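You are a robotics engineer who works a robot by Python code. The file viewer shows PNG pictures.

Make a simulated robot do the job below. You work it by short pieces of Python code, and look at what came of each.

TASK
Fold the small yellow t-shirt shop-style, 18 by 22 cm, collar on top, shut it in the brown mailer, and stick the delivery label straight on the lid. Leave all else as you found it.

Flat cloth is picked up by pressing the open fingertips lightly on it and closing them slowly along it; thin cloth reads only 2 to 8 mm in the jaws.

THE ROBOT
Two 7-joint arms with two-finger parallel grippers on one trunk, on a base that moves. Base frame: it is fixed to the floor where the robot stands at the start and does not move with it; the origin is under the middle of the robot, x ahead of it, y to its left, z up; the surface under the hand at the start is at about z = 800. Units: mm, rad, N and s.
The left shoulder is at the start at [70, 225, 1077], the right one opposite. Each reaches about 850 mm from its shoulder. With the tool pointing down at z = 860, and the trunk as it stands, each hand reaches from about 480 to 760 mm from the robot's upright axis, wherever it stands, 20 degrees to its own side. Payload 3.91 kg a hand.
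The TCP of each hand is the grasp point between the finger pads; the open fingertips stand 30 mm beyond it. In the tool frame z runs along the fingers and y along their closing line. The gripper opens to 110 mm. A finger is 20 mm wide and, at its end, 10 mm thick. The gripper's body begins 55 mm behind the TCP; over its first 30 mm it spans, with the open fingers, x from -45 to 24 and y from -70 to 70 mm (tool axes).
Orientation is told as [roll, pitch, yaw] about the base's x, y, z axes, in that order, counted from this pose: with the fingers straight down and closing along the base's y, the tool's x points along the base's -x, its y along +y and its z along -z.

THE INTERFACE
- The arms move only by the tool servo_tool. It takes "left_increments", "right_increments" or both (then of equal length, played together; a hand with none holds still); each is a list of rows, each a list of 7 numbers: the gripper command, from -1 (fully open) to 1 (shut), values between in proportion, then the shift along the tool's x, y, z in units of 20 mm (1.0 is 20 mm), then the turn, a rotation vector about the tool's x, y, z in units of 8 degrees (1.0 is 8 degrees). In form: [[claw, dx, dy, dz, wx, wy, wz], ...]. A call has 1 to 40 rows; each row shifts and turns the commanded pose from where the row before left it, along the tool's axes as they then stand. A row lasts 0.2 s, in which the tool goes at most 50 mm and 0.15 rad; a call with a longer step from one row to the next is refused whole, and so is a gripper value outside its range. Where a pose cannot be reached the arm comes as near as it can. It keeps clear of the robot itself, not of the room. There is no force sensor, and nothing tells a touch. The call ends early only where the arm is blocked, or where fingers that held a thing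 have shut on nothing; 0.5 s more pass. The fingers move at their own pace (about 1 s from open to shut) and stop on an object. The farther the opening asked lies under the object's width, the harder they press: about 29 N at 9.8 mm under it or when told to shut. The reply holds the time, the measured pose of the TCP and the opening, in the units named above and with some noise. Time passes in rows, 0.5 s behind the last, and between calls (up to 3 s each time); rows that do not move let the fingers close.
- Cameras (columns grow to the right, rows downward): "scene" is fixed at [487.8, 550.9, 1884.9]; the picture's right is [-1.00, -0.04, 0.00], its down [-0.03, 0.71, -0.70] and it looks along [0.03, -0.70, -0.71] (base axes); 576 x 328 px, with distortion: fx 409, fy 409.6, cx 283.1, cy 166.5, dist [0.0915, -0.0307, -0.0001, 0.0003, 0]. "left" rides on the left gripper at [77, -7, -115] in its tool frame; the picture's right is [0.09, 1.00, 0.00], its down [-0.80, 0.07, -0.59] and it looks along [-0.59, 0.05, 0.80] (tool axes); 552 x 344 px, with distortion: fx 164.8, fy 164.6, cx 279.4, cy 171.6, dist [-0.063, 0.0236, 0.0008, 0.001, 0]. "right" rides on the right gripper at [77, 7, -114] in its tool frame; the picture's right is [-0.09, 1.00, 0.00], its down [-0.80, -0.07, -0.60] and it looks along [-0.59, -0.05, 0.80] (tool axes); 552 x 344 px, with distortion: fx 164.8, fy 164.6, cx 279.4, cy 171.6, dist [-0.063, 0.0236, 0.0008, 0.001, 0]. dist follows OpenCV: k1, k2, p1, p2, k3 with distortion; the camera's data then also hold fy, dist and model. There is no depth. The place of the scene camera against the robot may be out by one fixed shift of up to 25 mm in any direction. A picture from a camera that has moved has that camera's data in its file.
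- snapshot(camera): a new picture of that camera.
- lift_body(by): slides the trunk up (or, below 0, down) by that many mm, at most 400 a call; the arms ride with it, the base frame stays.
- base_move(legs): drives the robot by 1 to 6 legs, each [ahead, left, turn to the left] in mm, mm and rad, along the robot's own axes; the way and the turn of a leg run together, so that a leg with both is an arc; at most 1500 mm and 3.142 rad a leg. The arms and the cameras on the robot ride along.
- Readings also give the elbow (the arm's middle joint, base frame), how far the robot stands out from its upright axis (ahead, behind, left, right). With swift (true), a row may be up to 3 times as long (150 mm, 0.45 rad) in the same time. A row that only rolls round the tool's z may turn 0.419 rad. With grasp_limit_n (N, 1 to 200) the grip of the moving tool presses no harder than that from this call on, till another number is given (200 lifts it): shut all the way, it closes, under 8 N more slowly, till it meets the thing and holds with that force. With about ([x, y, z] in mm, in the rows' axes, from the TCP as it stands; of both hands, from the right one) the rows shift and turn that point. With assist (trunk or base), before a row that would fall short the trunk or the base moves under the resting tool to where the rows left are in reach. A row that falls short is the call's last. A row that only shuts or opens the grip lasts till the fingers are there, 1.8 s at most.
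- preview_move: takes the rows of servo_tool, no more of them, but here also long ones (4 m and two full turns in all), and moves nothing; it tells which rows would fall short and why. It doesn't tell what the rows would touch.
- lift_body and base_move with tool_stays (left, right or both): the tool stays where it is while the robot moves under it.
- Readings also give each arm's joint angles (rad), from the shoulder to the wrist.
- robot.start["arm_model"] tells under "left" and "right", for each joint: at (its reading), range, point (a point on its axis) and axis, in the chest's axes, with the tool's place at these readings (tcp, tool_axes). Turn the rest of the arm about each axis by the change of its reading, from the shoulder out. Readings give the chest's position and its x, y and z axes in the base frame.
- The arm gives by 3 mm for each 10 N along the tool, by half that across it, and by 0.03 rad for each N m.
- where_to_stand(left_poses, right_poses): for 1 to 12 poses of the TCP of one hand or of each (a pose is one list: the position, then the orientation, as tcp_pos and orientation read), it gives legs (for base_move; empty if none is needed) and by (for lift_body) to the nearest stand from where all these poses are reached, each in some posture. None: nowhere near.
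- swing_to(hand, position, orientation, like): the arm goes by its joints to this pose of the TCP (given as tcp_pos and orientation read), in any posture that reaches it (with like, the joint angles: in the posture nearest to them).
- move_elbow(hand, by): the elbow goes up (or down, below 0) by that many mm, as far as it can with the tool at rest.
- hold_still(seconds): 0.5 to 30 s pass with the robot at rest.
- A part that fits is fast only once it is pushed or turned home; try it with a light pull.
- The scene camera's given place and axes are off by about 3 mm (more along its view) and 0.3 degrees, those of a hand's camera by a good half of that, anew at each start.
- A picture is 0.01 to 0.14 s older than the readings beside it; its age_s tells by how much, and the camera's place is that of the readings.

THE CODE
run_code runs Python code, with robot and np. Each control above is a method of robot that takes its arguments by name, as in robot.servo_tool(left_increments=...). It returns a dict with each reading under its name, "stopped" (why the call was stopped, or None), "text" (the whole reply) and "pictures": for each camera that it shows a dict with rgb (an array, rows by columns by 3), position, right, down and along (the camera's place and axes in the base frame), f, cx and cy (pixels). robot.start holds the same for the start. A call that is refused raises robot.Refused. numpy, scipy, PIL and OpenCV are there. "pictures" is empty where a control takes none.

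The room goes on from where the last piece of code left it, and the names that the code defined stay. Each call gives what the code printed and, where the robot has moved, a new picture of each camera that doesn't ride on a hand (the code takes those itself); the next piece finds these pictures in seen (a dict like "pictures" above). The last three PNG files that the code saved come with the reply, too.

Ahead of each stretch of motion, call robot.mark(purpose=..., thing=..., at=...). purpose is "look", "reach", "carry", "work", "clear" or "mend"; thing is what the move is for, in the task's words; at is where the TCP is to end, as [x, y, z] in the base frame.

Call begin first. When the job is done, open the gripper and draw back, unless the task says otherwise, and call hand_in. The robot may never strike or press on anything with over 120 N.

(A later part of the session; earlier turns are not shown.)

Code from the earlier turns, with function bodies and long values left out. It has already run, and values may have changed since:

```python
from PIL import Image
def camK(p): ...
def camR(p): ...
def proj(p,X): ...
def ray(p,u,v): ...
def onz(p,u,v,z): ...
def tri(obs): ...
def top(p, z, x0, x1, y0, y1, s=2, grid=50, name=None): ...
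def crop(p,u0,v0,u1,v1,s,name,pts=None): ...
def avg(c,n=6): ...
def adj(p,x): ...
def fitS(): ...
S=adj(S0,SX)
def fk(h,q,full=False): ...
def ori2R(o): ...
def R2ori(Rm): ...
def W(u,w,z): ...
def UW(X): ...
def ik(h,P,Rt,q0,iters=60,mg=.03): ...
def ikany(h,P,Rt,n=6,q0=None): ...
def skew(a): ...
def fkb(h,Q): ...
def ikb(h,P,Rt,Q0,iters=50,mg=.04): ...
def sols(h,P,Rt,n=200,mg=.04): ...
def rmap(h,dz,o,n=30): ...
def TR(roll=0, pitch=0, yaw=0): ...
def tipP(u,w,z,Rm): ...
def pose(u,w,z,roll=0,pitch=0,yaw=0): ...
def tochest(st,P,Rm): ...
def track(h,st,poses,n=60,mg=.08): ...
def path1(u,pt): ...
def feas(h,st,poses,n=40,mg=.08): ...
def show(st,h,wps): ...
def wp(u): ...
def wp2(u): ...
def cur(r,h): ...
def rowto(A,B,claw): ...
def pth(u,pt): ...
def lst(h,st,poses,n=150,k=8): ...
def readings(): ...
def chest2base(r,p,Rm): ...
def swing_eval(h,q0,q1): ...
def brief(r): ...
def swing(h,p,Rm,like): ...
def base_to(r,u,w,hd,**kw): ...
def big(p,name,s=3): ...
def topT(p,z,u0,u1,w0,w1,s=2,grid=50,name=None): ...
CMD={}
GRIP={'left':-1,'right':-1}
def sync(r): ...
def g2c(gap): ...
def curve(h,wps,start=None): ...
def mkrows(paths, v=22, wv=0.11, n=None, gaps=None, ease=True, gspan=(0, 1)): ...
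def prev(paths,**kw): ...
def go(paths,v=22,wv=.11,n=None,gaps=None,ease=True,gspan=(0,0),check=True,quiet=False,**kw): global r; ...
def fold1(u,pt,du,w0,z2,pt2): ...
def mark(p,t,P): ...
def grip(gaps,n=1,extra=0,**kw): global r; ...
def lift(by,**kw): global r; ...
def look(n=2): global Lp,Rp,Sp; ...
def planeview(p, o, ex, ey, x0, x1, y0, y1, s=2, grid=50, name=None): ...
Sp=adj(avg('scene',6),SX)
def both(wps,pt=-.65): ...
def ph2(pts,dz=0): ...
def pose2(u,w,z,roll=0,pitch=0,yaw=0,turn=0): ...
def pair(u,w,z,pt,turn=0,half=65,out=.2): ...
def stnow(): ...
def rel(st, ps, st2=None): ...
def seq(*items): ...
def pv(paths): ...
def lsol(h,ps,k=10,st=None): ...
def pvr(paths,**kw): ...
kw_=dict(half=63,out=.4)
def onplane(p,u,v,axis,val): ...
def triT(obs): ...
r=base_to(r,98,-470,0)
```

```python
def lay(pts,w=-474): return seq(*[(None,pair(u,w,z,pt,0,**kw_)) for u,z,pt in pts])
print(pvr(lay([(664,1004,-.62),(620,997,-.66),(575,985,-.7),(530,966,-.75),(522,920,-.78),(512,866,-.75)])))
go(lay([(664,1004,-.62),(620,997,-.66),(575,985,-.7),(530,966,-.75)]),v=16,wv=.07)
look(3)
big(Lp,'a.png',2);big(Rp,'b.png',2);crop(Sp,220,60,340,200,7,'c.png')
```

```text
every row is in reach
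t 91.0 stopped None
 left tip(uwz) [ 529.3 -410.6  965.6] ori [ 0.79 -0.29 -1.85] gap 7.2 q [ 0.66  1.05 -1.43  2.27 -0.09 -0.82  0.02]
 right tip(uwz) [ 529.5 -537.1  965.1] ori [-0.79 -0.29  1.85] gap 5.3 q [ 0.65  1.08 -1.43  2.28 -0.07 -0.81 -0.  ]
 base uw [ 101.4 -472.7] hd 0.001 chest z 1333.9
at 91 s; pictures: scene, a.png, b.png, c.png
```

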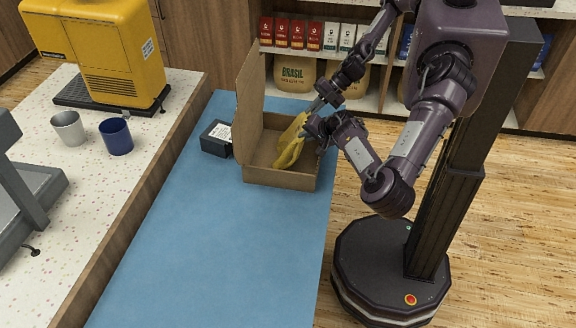

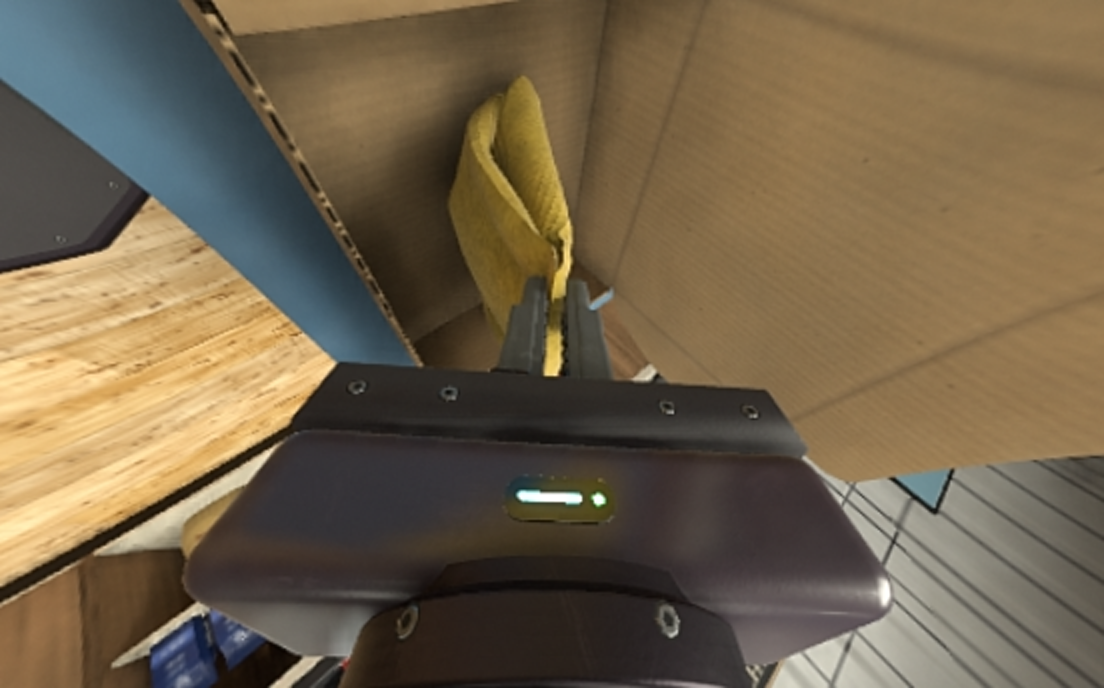

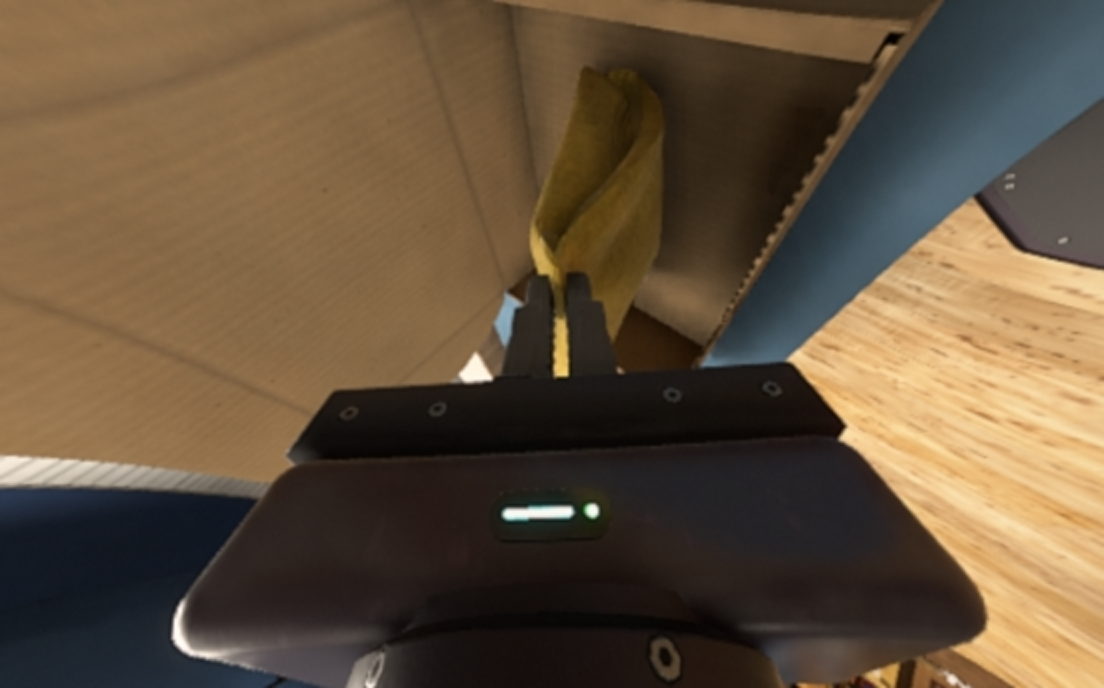

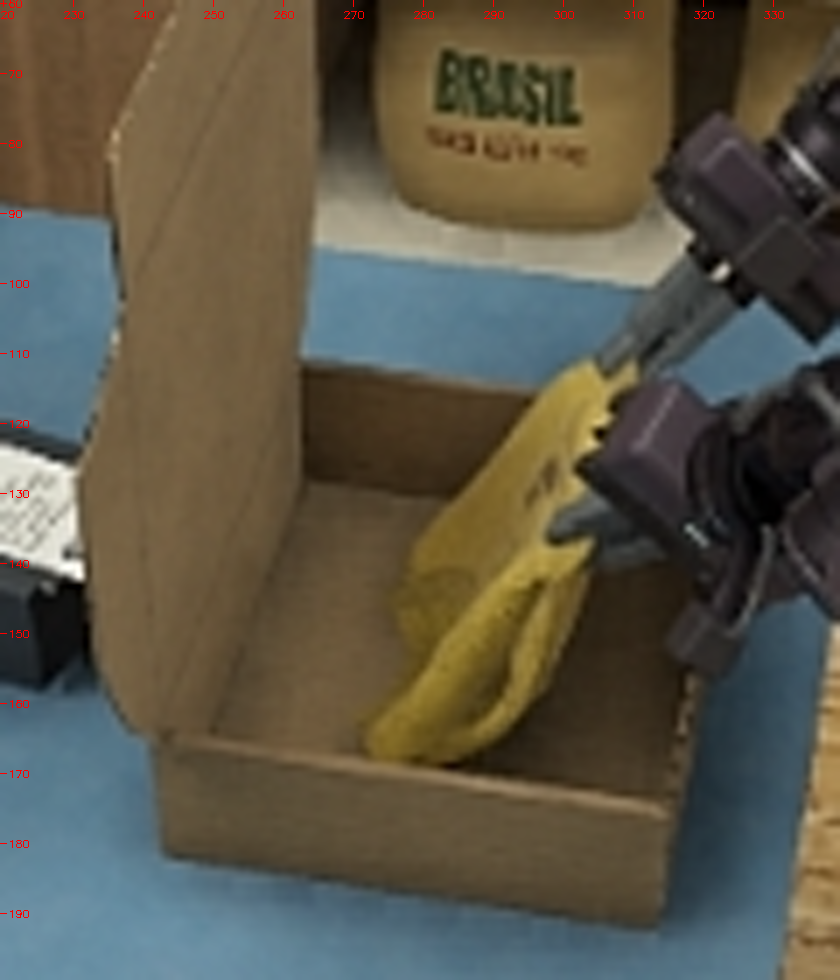

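```python
go(lay([(524,940,-.82),(522,912,-.88)]),v=12,wv=.07)
look(3)
big(Lp,'a.png',2);big(Rp,'b.png',2);crop(Sp,220,80,340,200,7,'c.png')
```

```text
t 93.0 stopped None
 left tip(uwz) [ 521.3 -411.   911.7] ori [ 0.92 -0.25 -1.89] gap 7.2 q [ 0.52  0.96 -1.62  2.12  0.49 -0.67 -0.46]
 right tip(uwz) [ 521.6 -537.   911.7] ori [-0.93 -0.25  1.89] gap 5.3 q [ 0.5   0.98 -1.6   2.12  0.49 -0.65 -0.46]
 base uw [ 101.4 -472.7] hd 0.001 chest z 1334.0
at 95 s; pictures: scene, a.png, b.png, c.png
```

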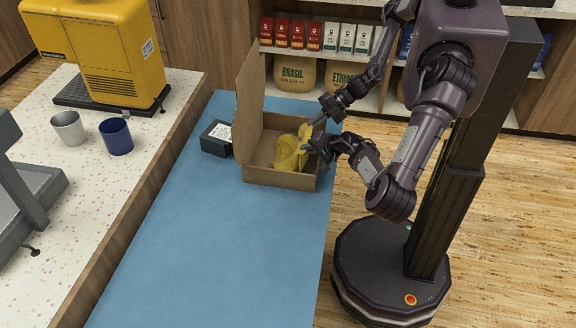

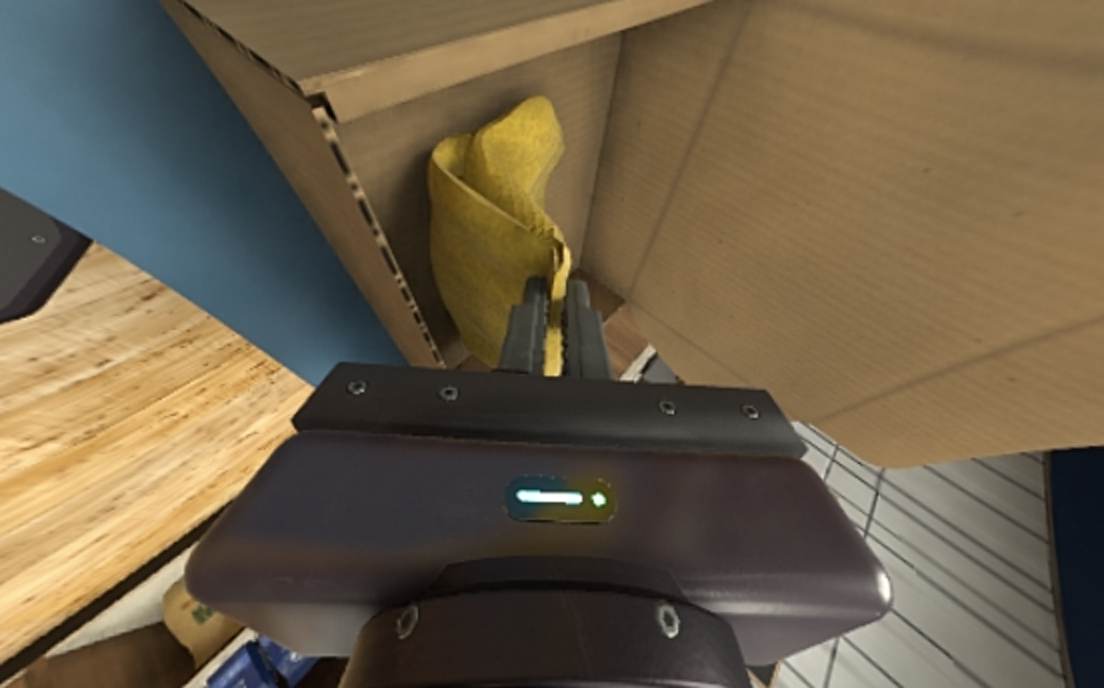

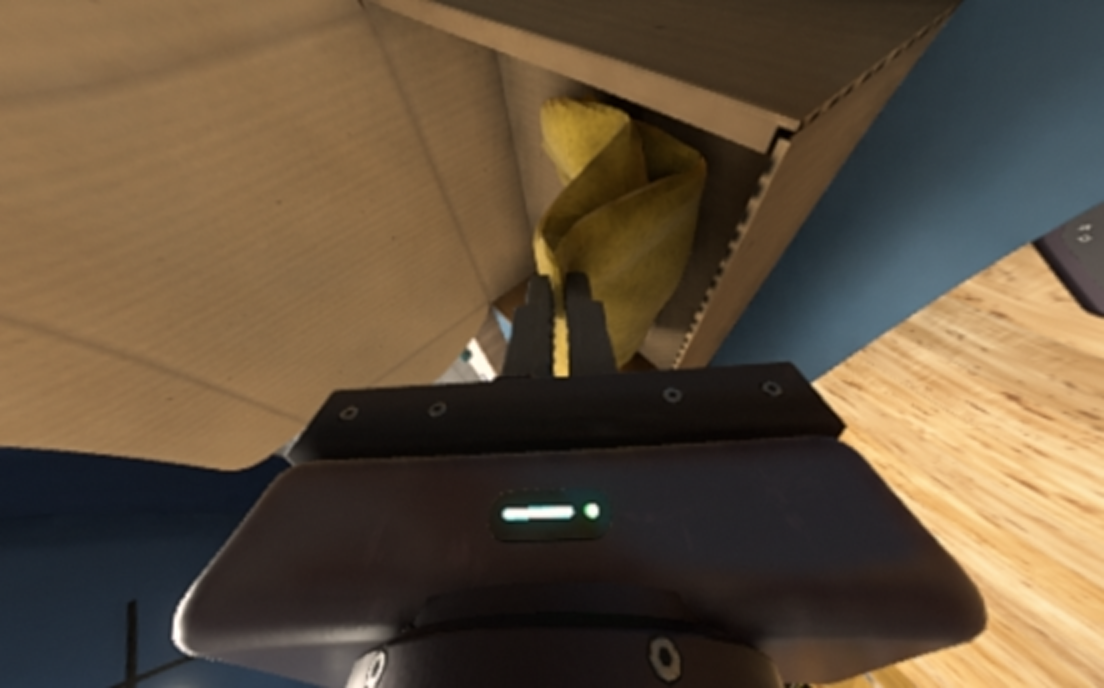

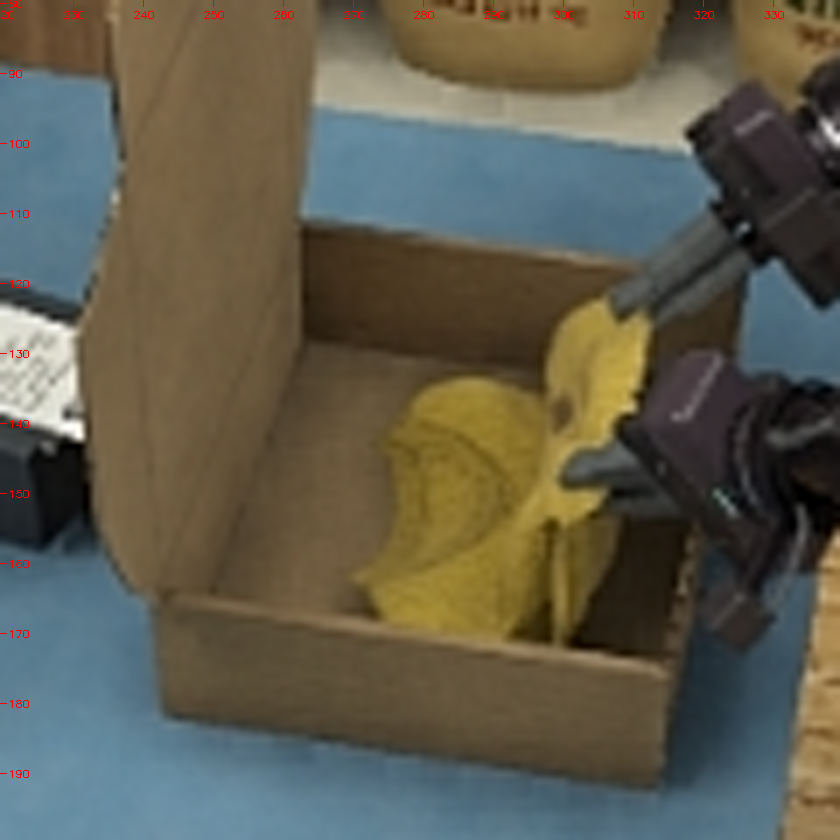

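```python
mark('mend','yellow t-shirt',pair(685,-474,1015,-.8,0,**kw_)['left'][0])
go(lay([(560,965,-.85),(640,1018,-.85)]),v=18,wv=.07)
look(3)
big(Lp,'a.png',2);big(Rp,'b.png',2);crop(Sp,220,80,340,200,7,'c.png')
```

```text
t 97.9 stopped None
 left tip(uwz) [ 639.7 -411.1 1017. ] ori [ 0.89 -0.26 -1.88] gap 7.2 q [ 0.83  0.94 -1.26  2.08 -0.37 -0.72  0.17]
 right tip(uwz) [ 639.6 -537.  1017.3] ori [-0.89 -0.26  1.88] gap 5.3 q [ 0.82  0.96 -1.25  2.09 -0.37 -0.71  0.16]
 base uw [ 101.4 -472.7] hd 0.001 chest z 1334.7
at 100 s; pictures: scene, a.png, b.png, c.png
```

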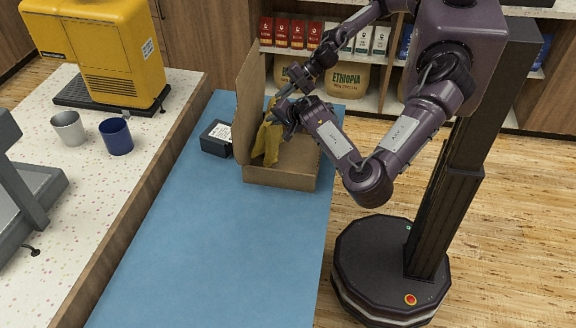

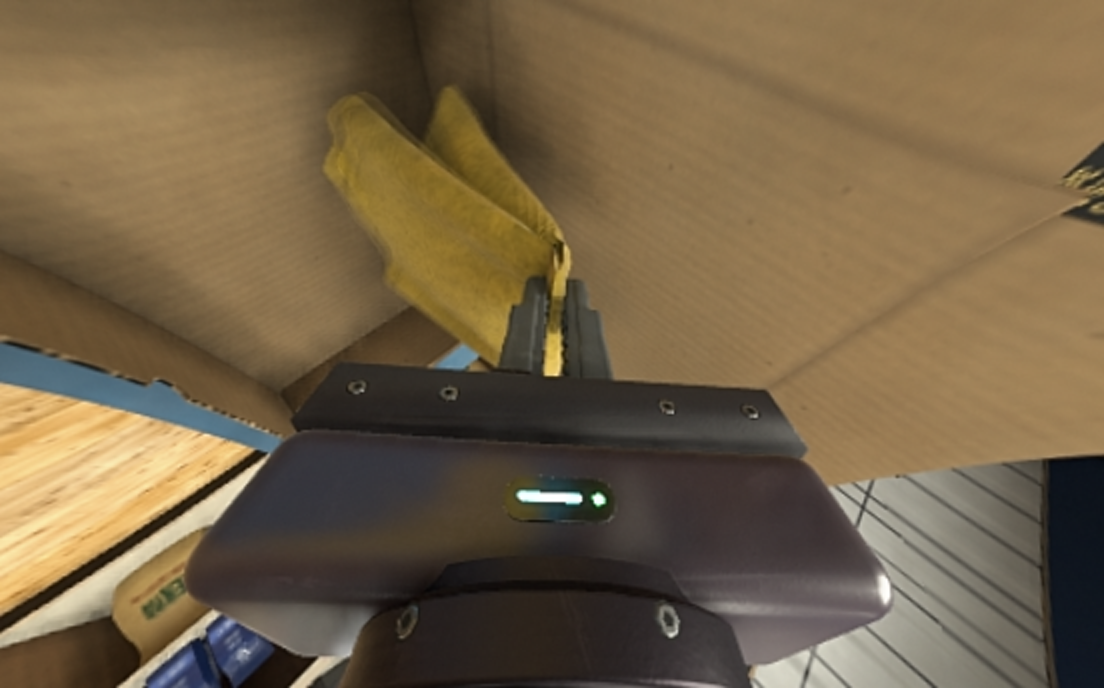

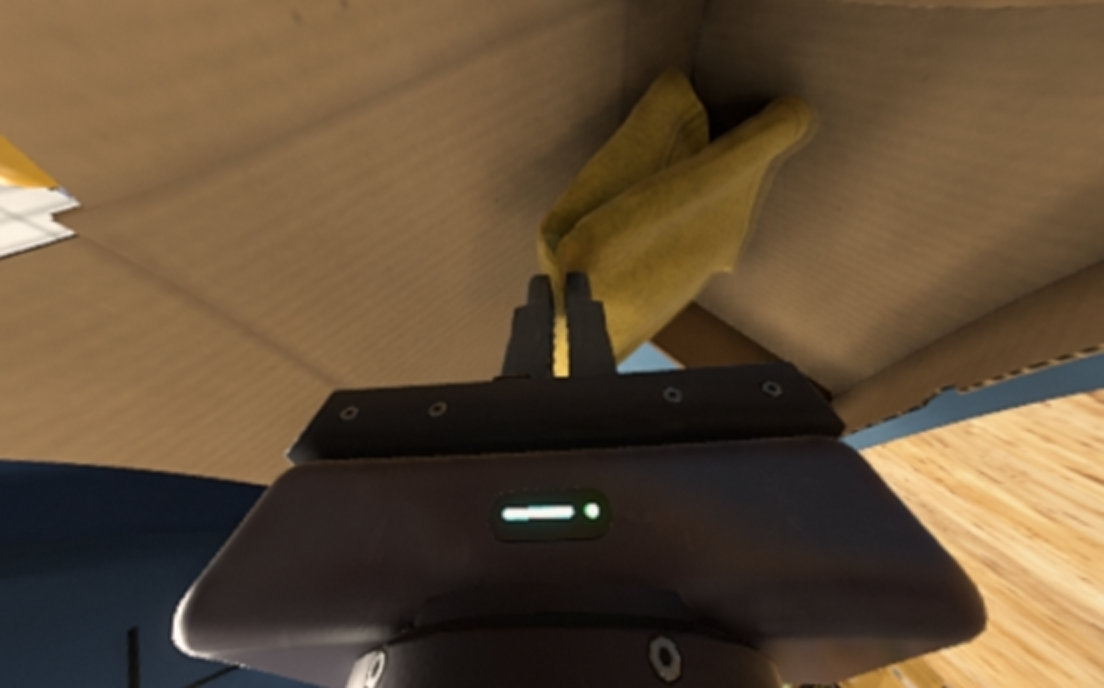

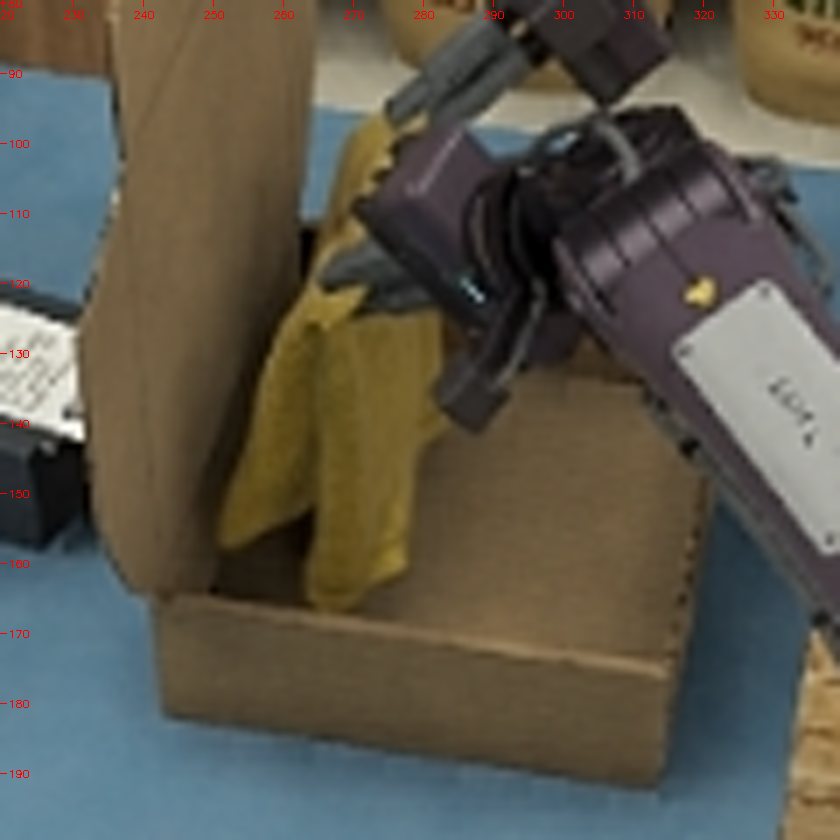

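```python
def rowsgo(paths,**kw):
    global r
    rows={}
    for h in paths:
        A=CMD[h];rows[h]=[]
        for B in paths[h]: rows[h].append(rowto(A,B,GRIP[h]));A=B
    t=robot.preview_move(**{h+'_increments':rows[h] for h in rows})['text']
    if 'short' in t: raise RuntimeError(t)
    r=robot.servo_tool(**{h+'_increments':rows[h] for h in rows},**kw)
    if r['stopped'] or 'short' in r['text']: print('!!',r['text']); sync(r)
    else:
        for h in rows: CMD[h]=paths[h][-1]
    brief(r)
mark('carry','yellow t-shirt',pair(505,-474,862,-.7,0,**kw_)['left'][0])
rowsgo(lay([(620,1036,-.85),(598,1050,-.85),(645,1049,-.85),(692,1040,-.85),(691,997,-.85),(668,968,-.85),(648,950,-.85)]))
look(3)
big(Lp,'a.png',2);big(Rp,'b.png',2);crop(Sp,220,80,340,200,7,'c.png')
```

```text
t 102.1 stopped None
 left tip(uwz) [ 647.3 -411.   949.5] ori [ 0.89 -0.26 -1.88] gap 7.2 q [ 0.75  0.87 -1.37  1.92 -0.12 -0.64 -0.03]
 right tip(uwz) [ 647.3 -537.1  949.4] ori [-0.89 -0.26  1.88] gap 5.3 q [ 0.74  0.89 -1.36  1.93 -0.12 -0.63 -0.03]
 base uw [ 101.5 -472.7] hd 0.001 chest z 1335.0
at 102 s; pictures: scene, a.png, b.png, c.png
```

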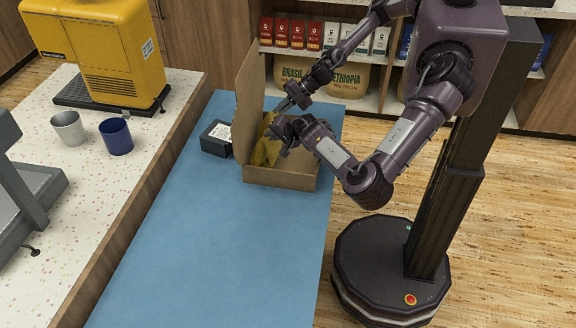

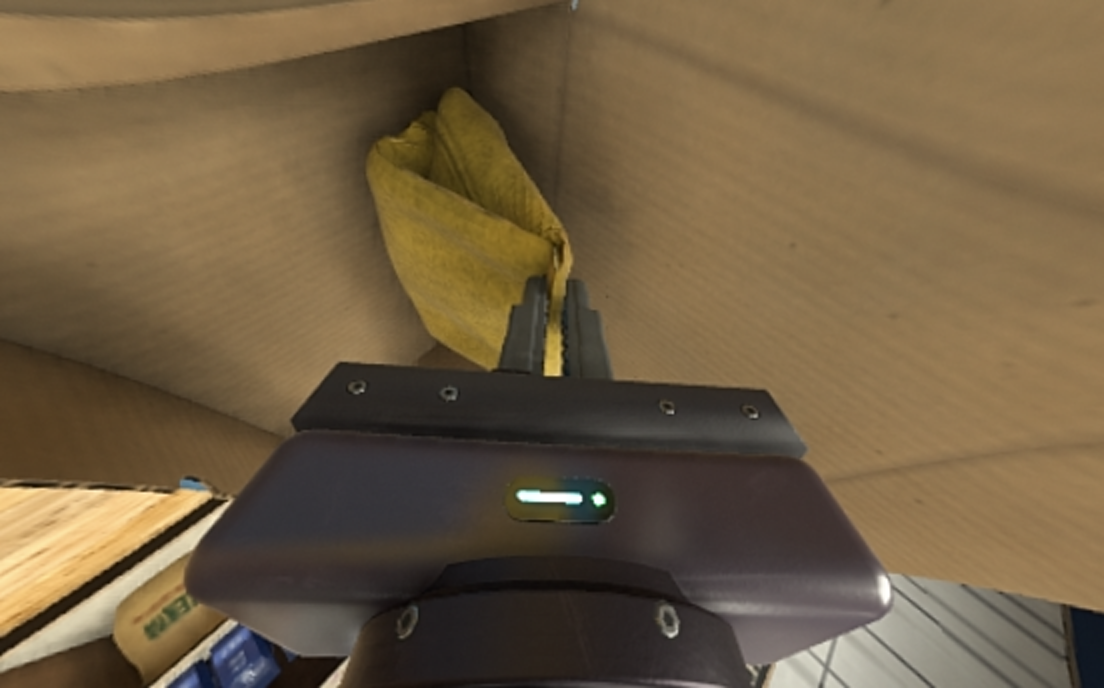

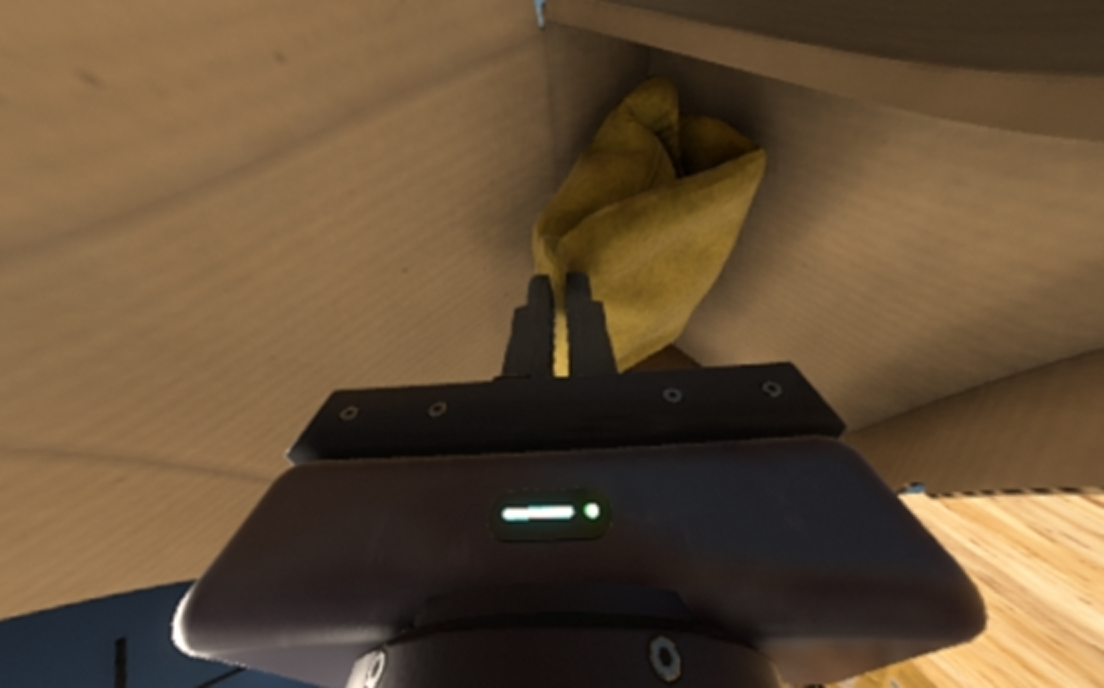

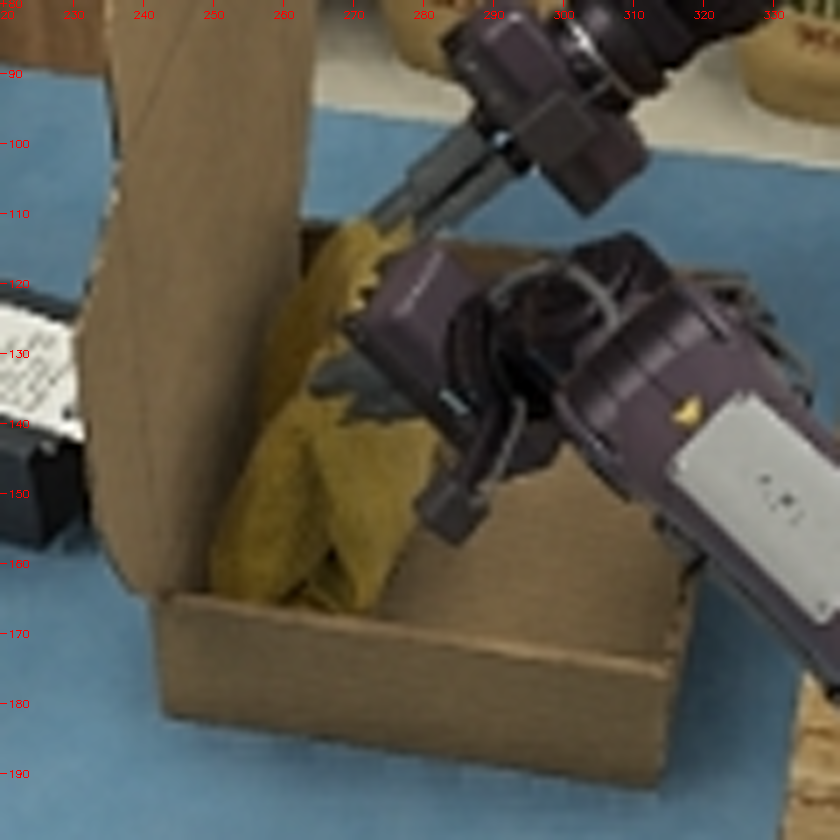

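```python
go(lay([(590,915,-.82),(548,886,-.72),(514,868,-.62)]),v=14,wv=.07)
look(3)
big(Lp,'a.png',2);big(Rp,'b.png',2);crop(Sp,220,80,340,200,7,'c.png')
```

```text
t 105.9 stopped None
 left tip(uwz) [ 513.1 -410.9  867.4] ori [ 0.66 -0.33 -1.81] gap 7.2 q [ 0.57  0.94 -1.49  2.04 -0.04 -0.7  -0.01]
 right tip(uwz) [ 514.1 -536.2  867.8] ori [-0.66 -0.32  1.81] gap 5.3 q [ 0.56  0.96 -1.49  2.05 -0.03 -0.69 -0.02]
 base uw [ 101.4 -472.7] hd 0.001 chest z 1334.8
at 106 s; pictures: scene, a.png, b.png, c.png
```

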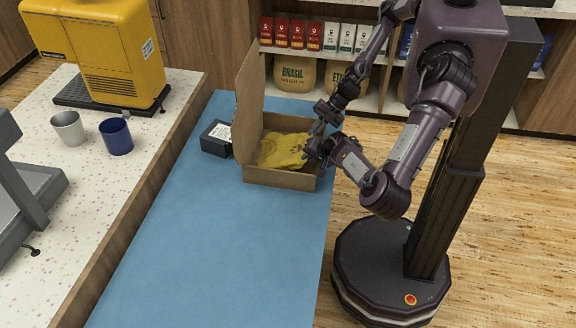

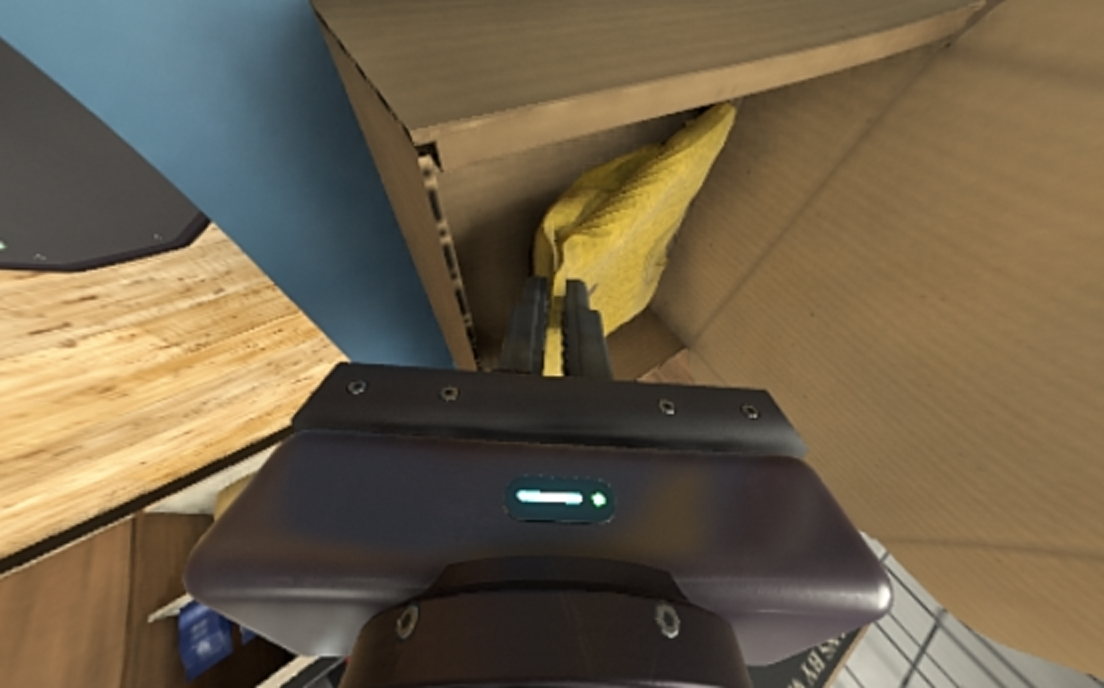

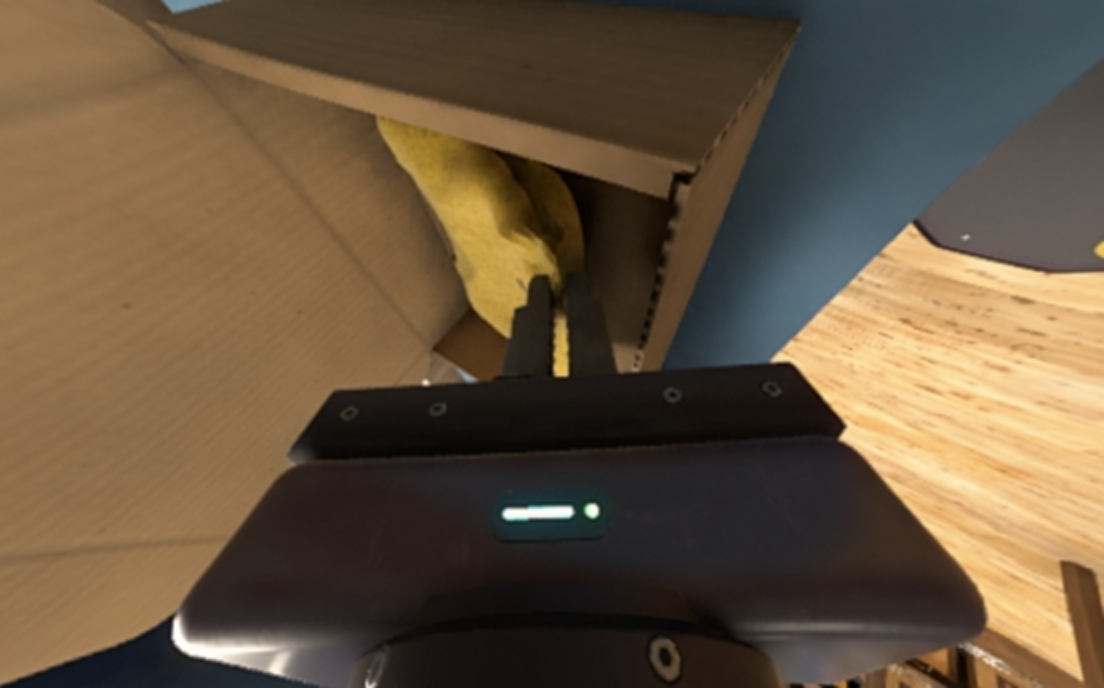

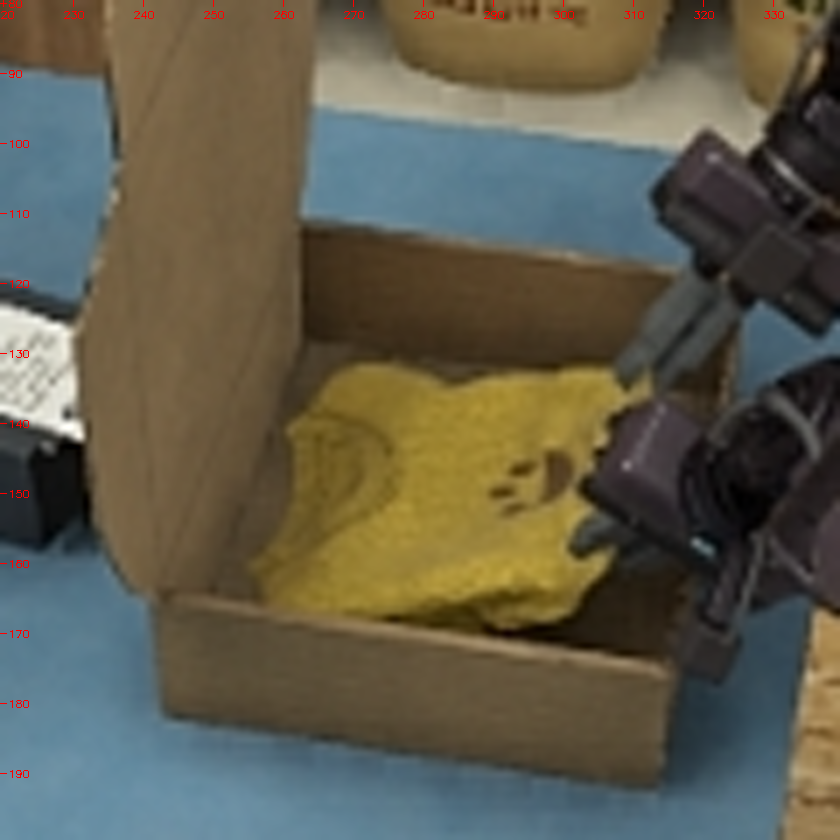

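```python
a=pair(480,-474,925,-.62,0,half=80,out=.4);b=pair(470,-474,990,-.5,0,half=110,out=.4)
mark('clear','yellow t-shirt',b['left'][0])
grip({'left':20,'right':20})
go(seq((None,a),(None,b)),v=20)
look(5)
big(Lp,'a.png',2);big(Rp,'b.png',2)
Image.fromarray(np.hstack([topT(p,825,450,730,-630,-310,1.8,20) for p in [Lp,Rp,Sp]])).save('c.png')
```

```text
t 106.8 stopped None
 left tip(uwz) [ 513.5 -411.4  868. ] ori [ 0.66 -0.33 -1.81] gap 20.1 q [ 0.57  0.94 -1.49  2.04 -0.04 -0.7  -0.01]
 right tip(uwz) [ 514.1 -536.5  867.2] ori [-0.66 -0.32  1.81] gap 20.5 q [ 0.56  0.96 -1.49  2.05 -0.03 -0.69 -0.02]
 base uw [ 101.4 -472.7] hd 0.001 chest z 1334.8
t 109.3 stopped None
 left tip(uwz) [ 469.5 -364.   989.7] ori [ 0.53 -0.34 -1.76] gap 20.1 q [ 0.74  1.26 -1.25  2.46 -0.7  -0.65  0.6 ]
 right tip(uwz) [ 469.2 -583.8  989.4] ori [-0.54 -0.35  1.77] gap 20.5 q [ 0.74  1.29 -1.26  2.46 -0.66 -0.63  0.57]
 base uw [ 101.4 -472.7] hd 0.001 chest z 1334.8
at 109 s; pictures: scene, a.png, b.png, c.png
```

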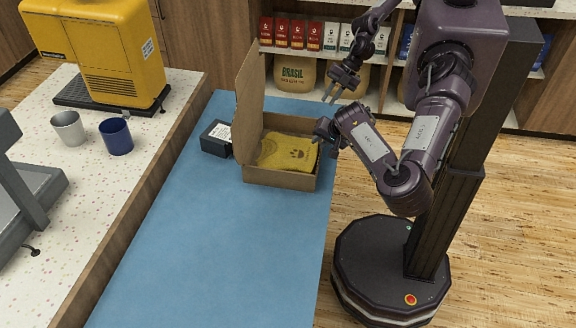

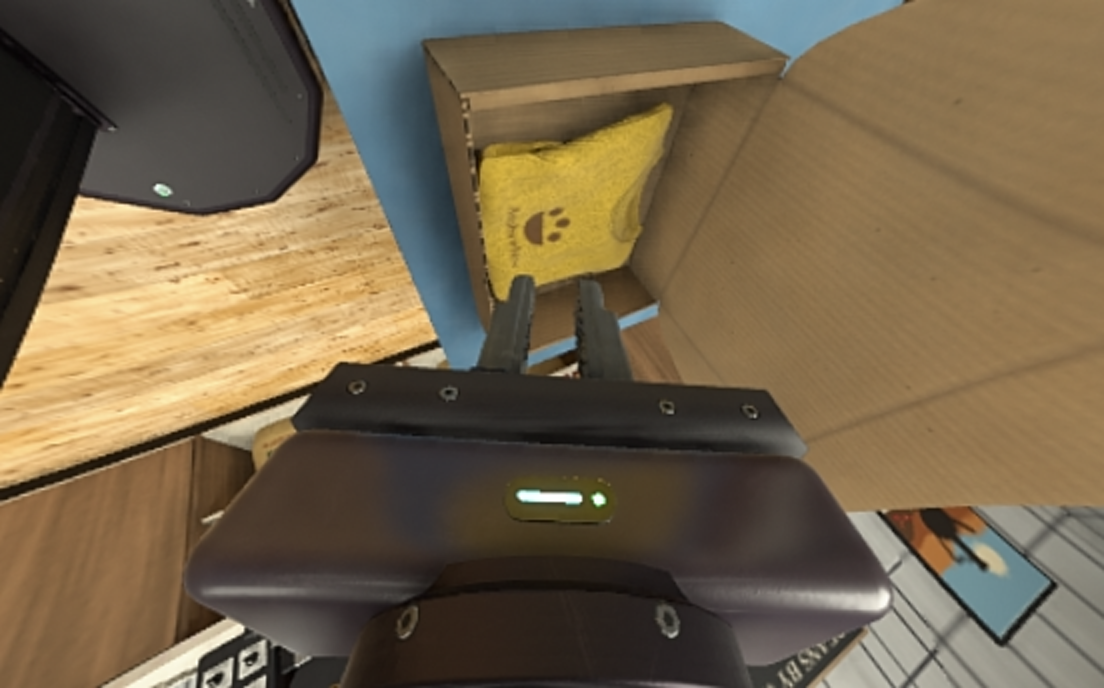

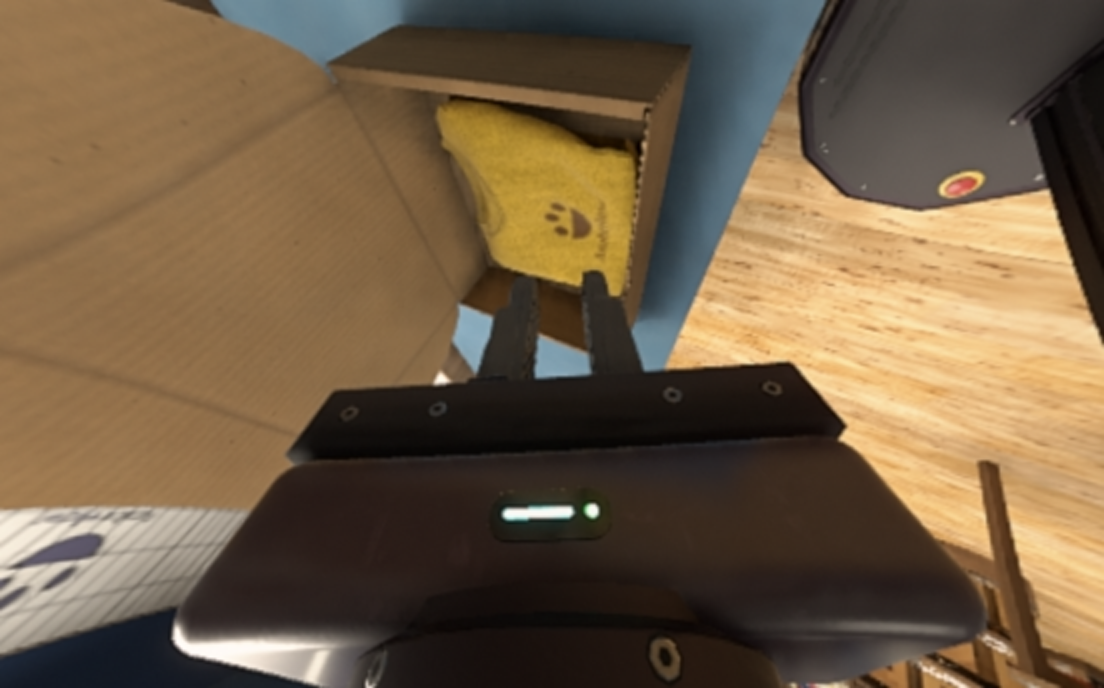

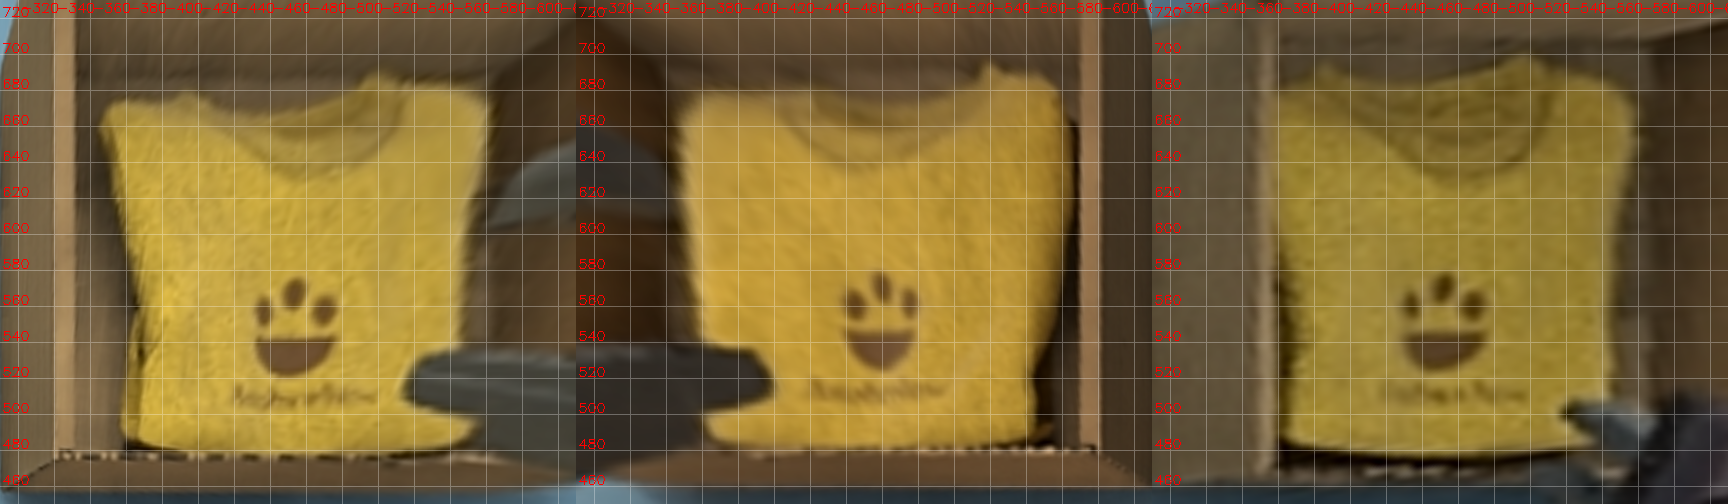

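```python
look(8);LB,RB,SB_=Lp,Rp,Sp
crop(Lp,225,35,355,160,8,'a.png');crop(Rp,205,35,335,160,8,'b.png');crop(Sp,245,120,325,180,14,'c.png')
```

```text
at 109 s; pictures: a.png, b.png, c.png
```

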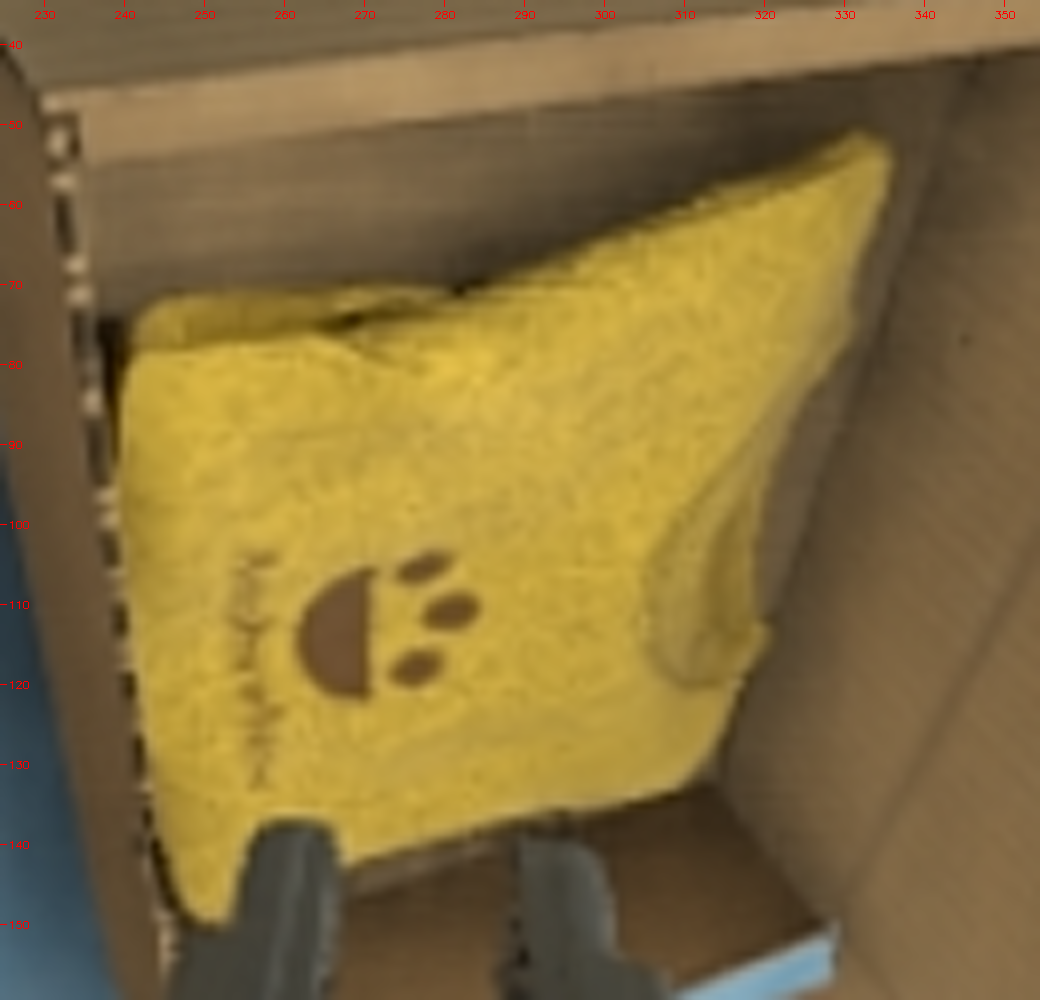

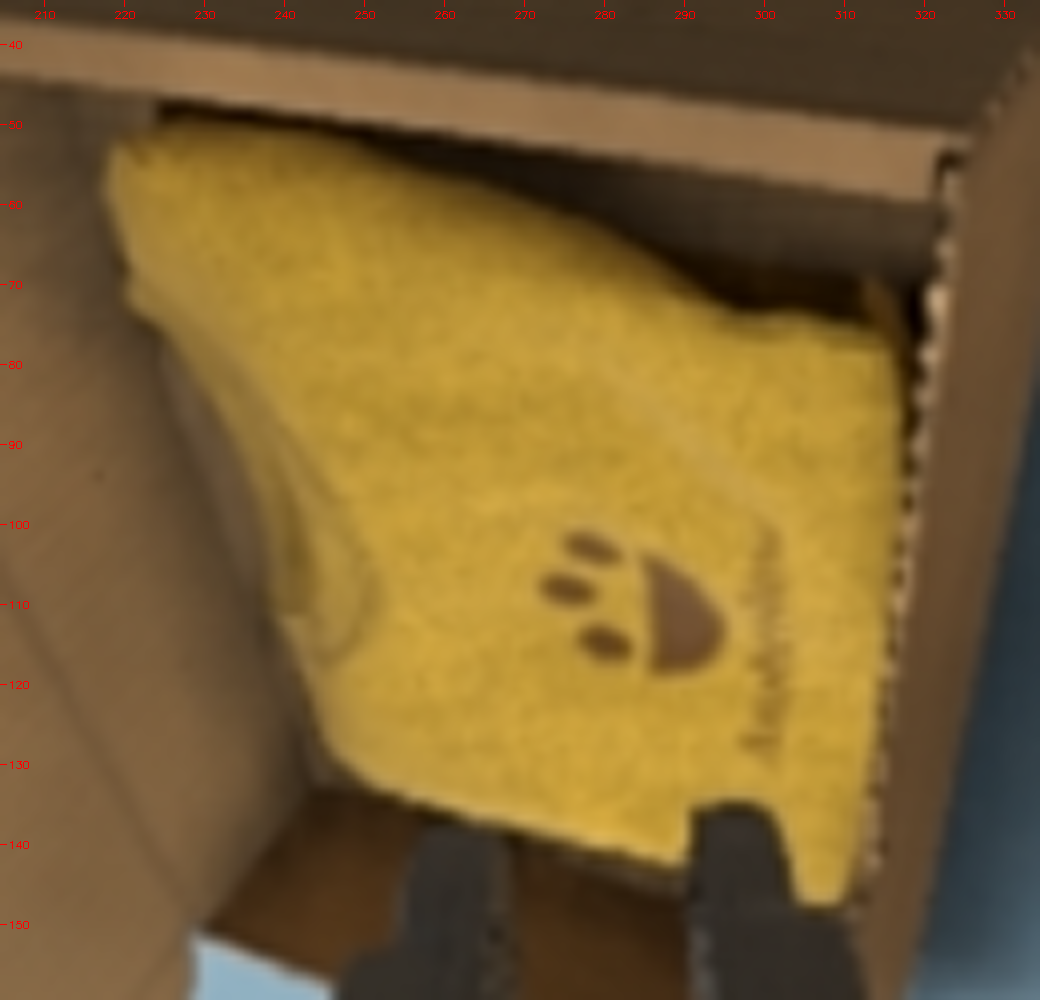

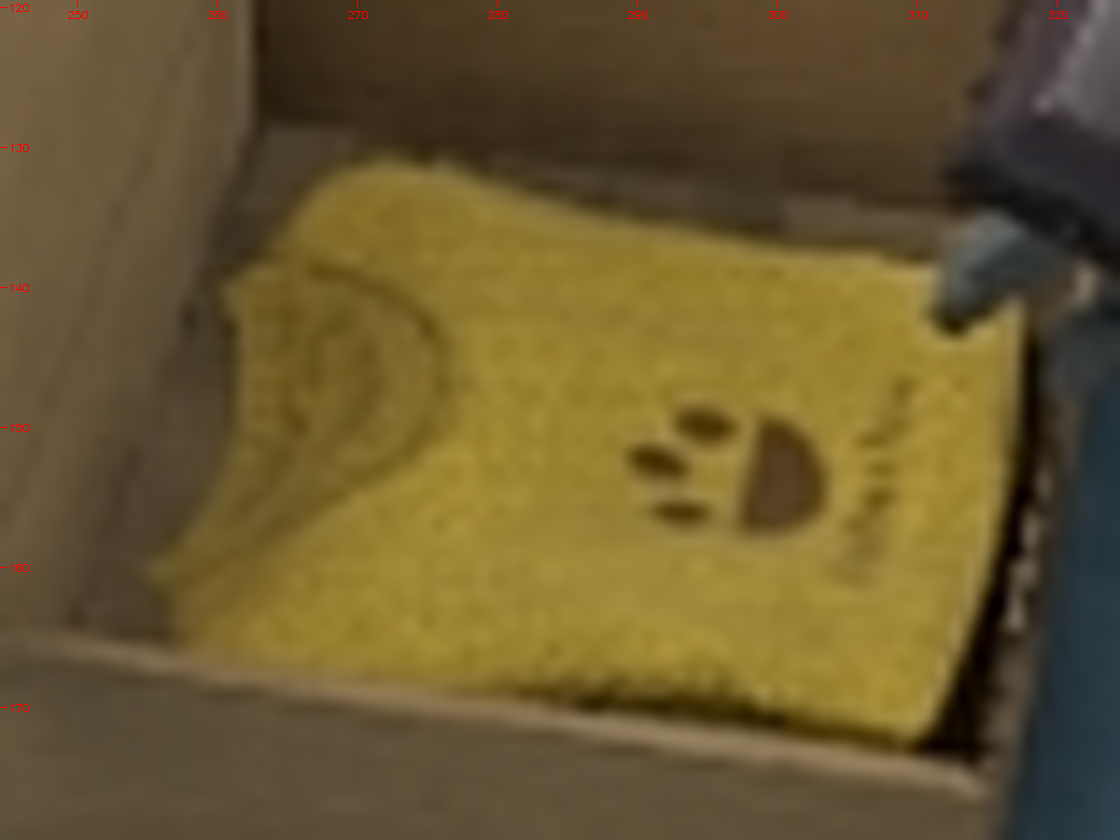

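```python
print('dot mid',triT([(Lp,281,110.8),(Rp,275.3,108.2),(Sp,291.3,152.4)]))
print('dot L',triT([(Lp,277.5,105.3),(Rp,280,114.9),(Sp,293.2,156)]))
print('dot R',triT([(Lp,276.4,118),(Rp,278.6,103),(Sp,295,149.8)]))
print('collar R',triT([(Lp,320.5,113),(Rp,220.5,71),(Sp,260.5,140)]))
print('collar L',triT([(Lp,331.5,74),(Rp,239.5,112),(Sp,254.8,160.3)]))
print('sh L',triT([(Lp,335.5,54),(Rp,246.5,129.5)]))
print('sh R',triT([(Lp,311.5,131),(Rp,220,52.5),(Sp,269,132)]))
print('fold L',triT([(Lp,241,78.5),(Rp,309,147.5),(Sp,310.3,172)]))
print('fold R',triT([(Lp,248,149.5),(Rp,315.5,77.5)]))
print('box FL',triT([(Lp,229.5,46),(S,315.7,175.7)]),'FR',triT([(Rp,326,51.5),(S,325.5,118.7)]))
Image.fromarray(np.hstack([topT(p,832,450,730,-630,-310,2.6,20) for p in [Lp,Rp]])).save('c.png')
```

```text
dot mid (array([ 571.5, -477.1,  820.7]), [array([ 0.8, -0. ]), array([ 0.8, -0.1]), array([ 0.1, -0.1])])
dot L (array([ 561.7, -460.7,  819.7]), [array([ 0.8, -0.1]), array([ 0.9, -0.1]), array([-0.1, -0.1])])
dot R (array([ 560.9, -493.5,  821.4]), [array([ 0.8, -0.1]), array([ 1.1, -0.1]), array([-0.1, -0.1])])
collar R (array([ 705.7, -532.3,  810.3]), [array([0.5, 0.6]), array([ 1.3, -0.1]), array([-0.3,  0. ])])
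collar L (array([ 698.2, -421. ,  807.9]), [array([ 0.8, -0.3]), array([-0.1, -0.3]), array([0.4, 0.1])])
sh L (array([ 677.9, -373.9,  821.3]), [array([1.1, 0.3]), array([ 0.7, -0.2])])
sh R (array([ 679.6, -576.6,  821.5]), [array([ 0. , -0.7]), array([0.2, 0. ]), array([ 0.1, -0.6])])
fold L (array([ 486.5, -386.2,  825. ]), [array([0.3, 0.1]), array([0.4, 0.1]), array([-0.2,  0. ])])
fold R (array([ 485.6, -564.3,  827.2]), [array([ 1. , -0.1]), array([1.6, 0.1])])
box FL (array([ 459.8, -314.1,  887.1]), [array([-0.1, -0. ]), array([-0., -0.])]) FR (array([ 464.7, -625.8,  880.4]), [array([-1.3, -0.2]), array([0.3, 0.1])])
at 109 s; pictures: c.png
```

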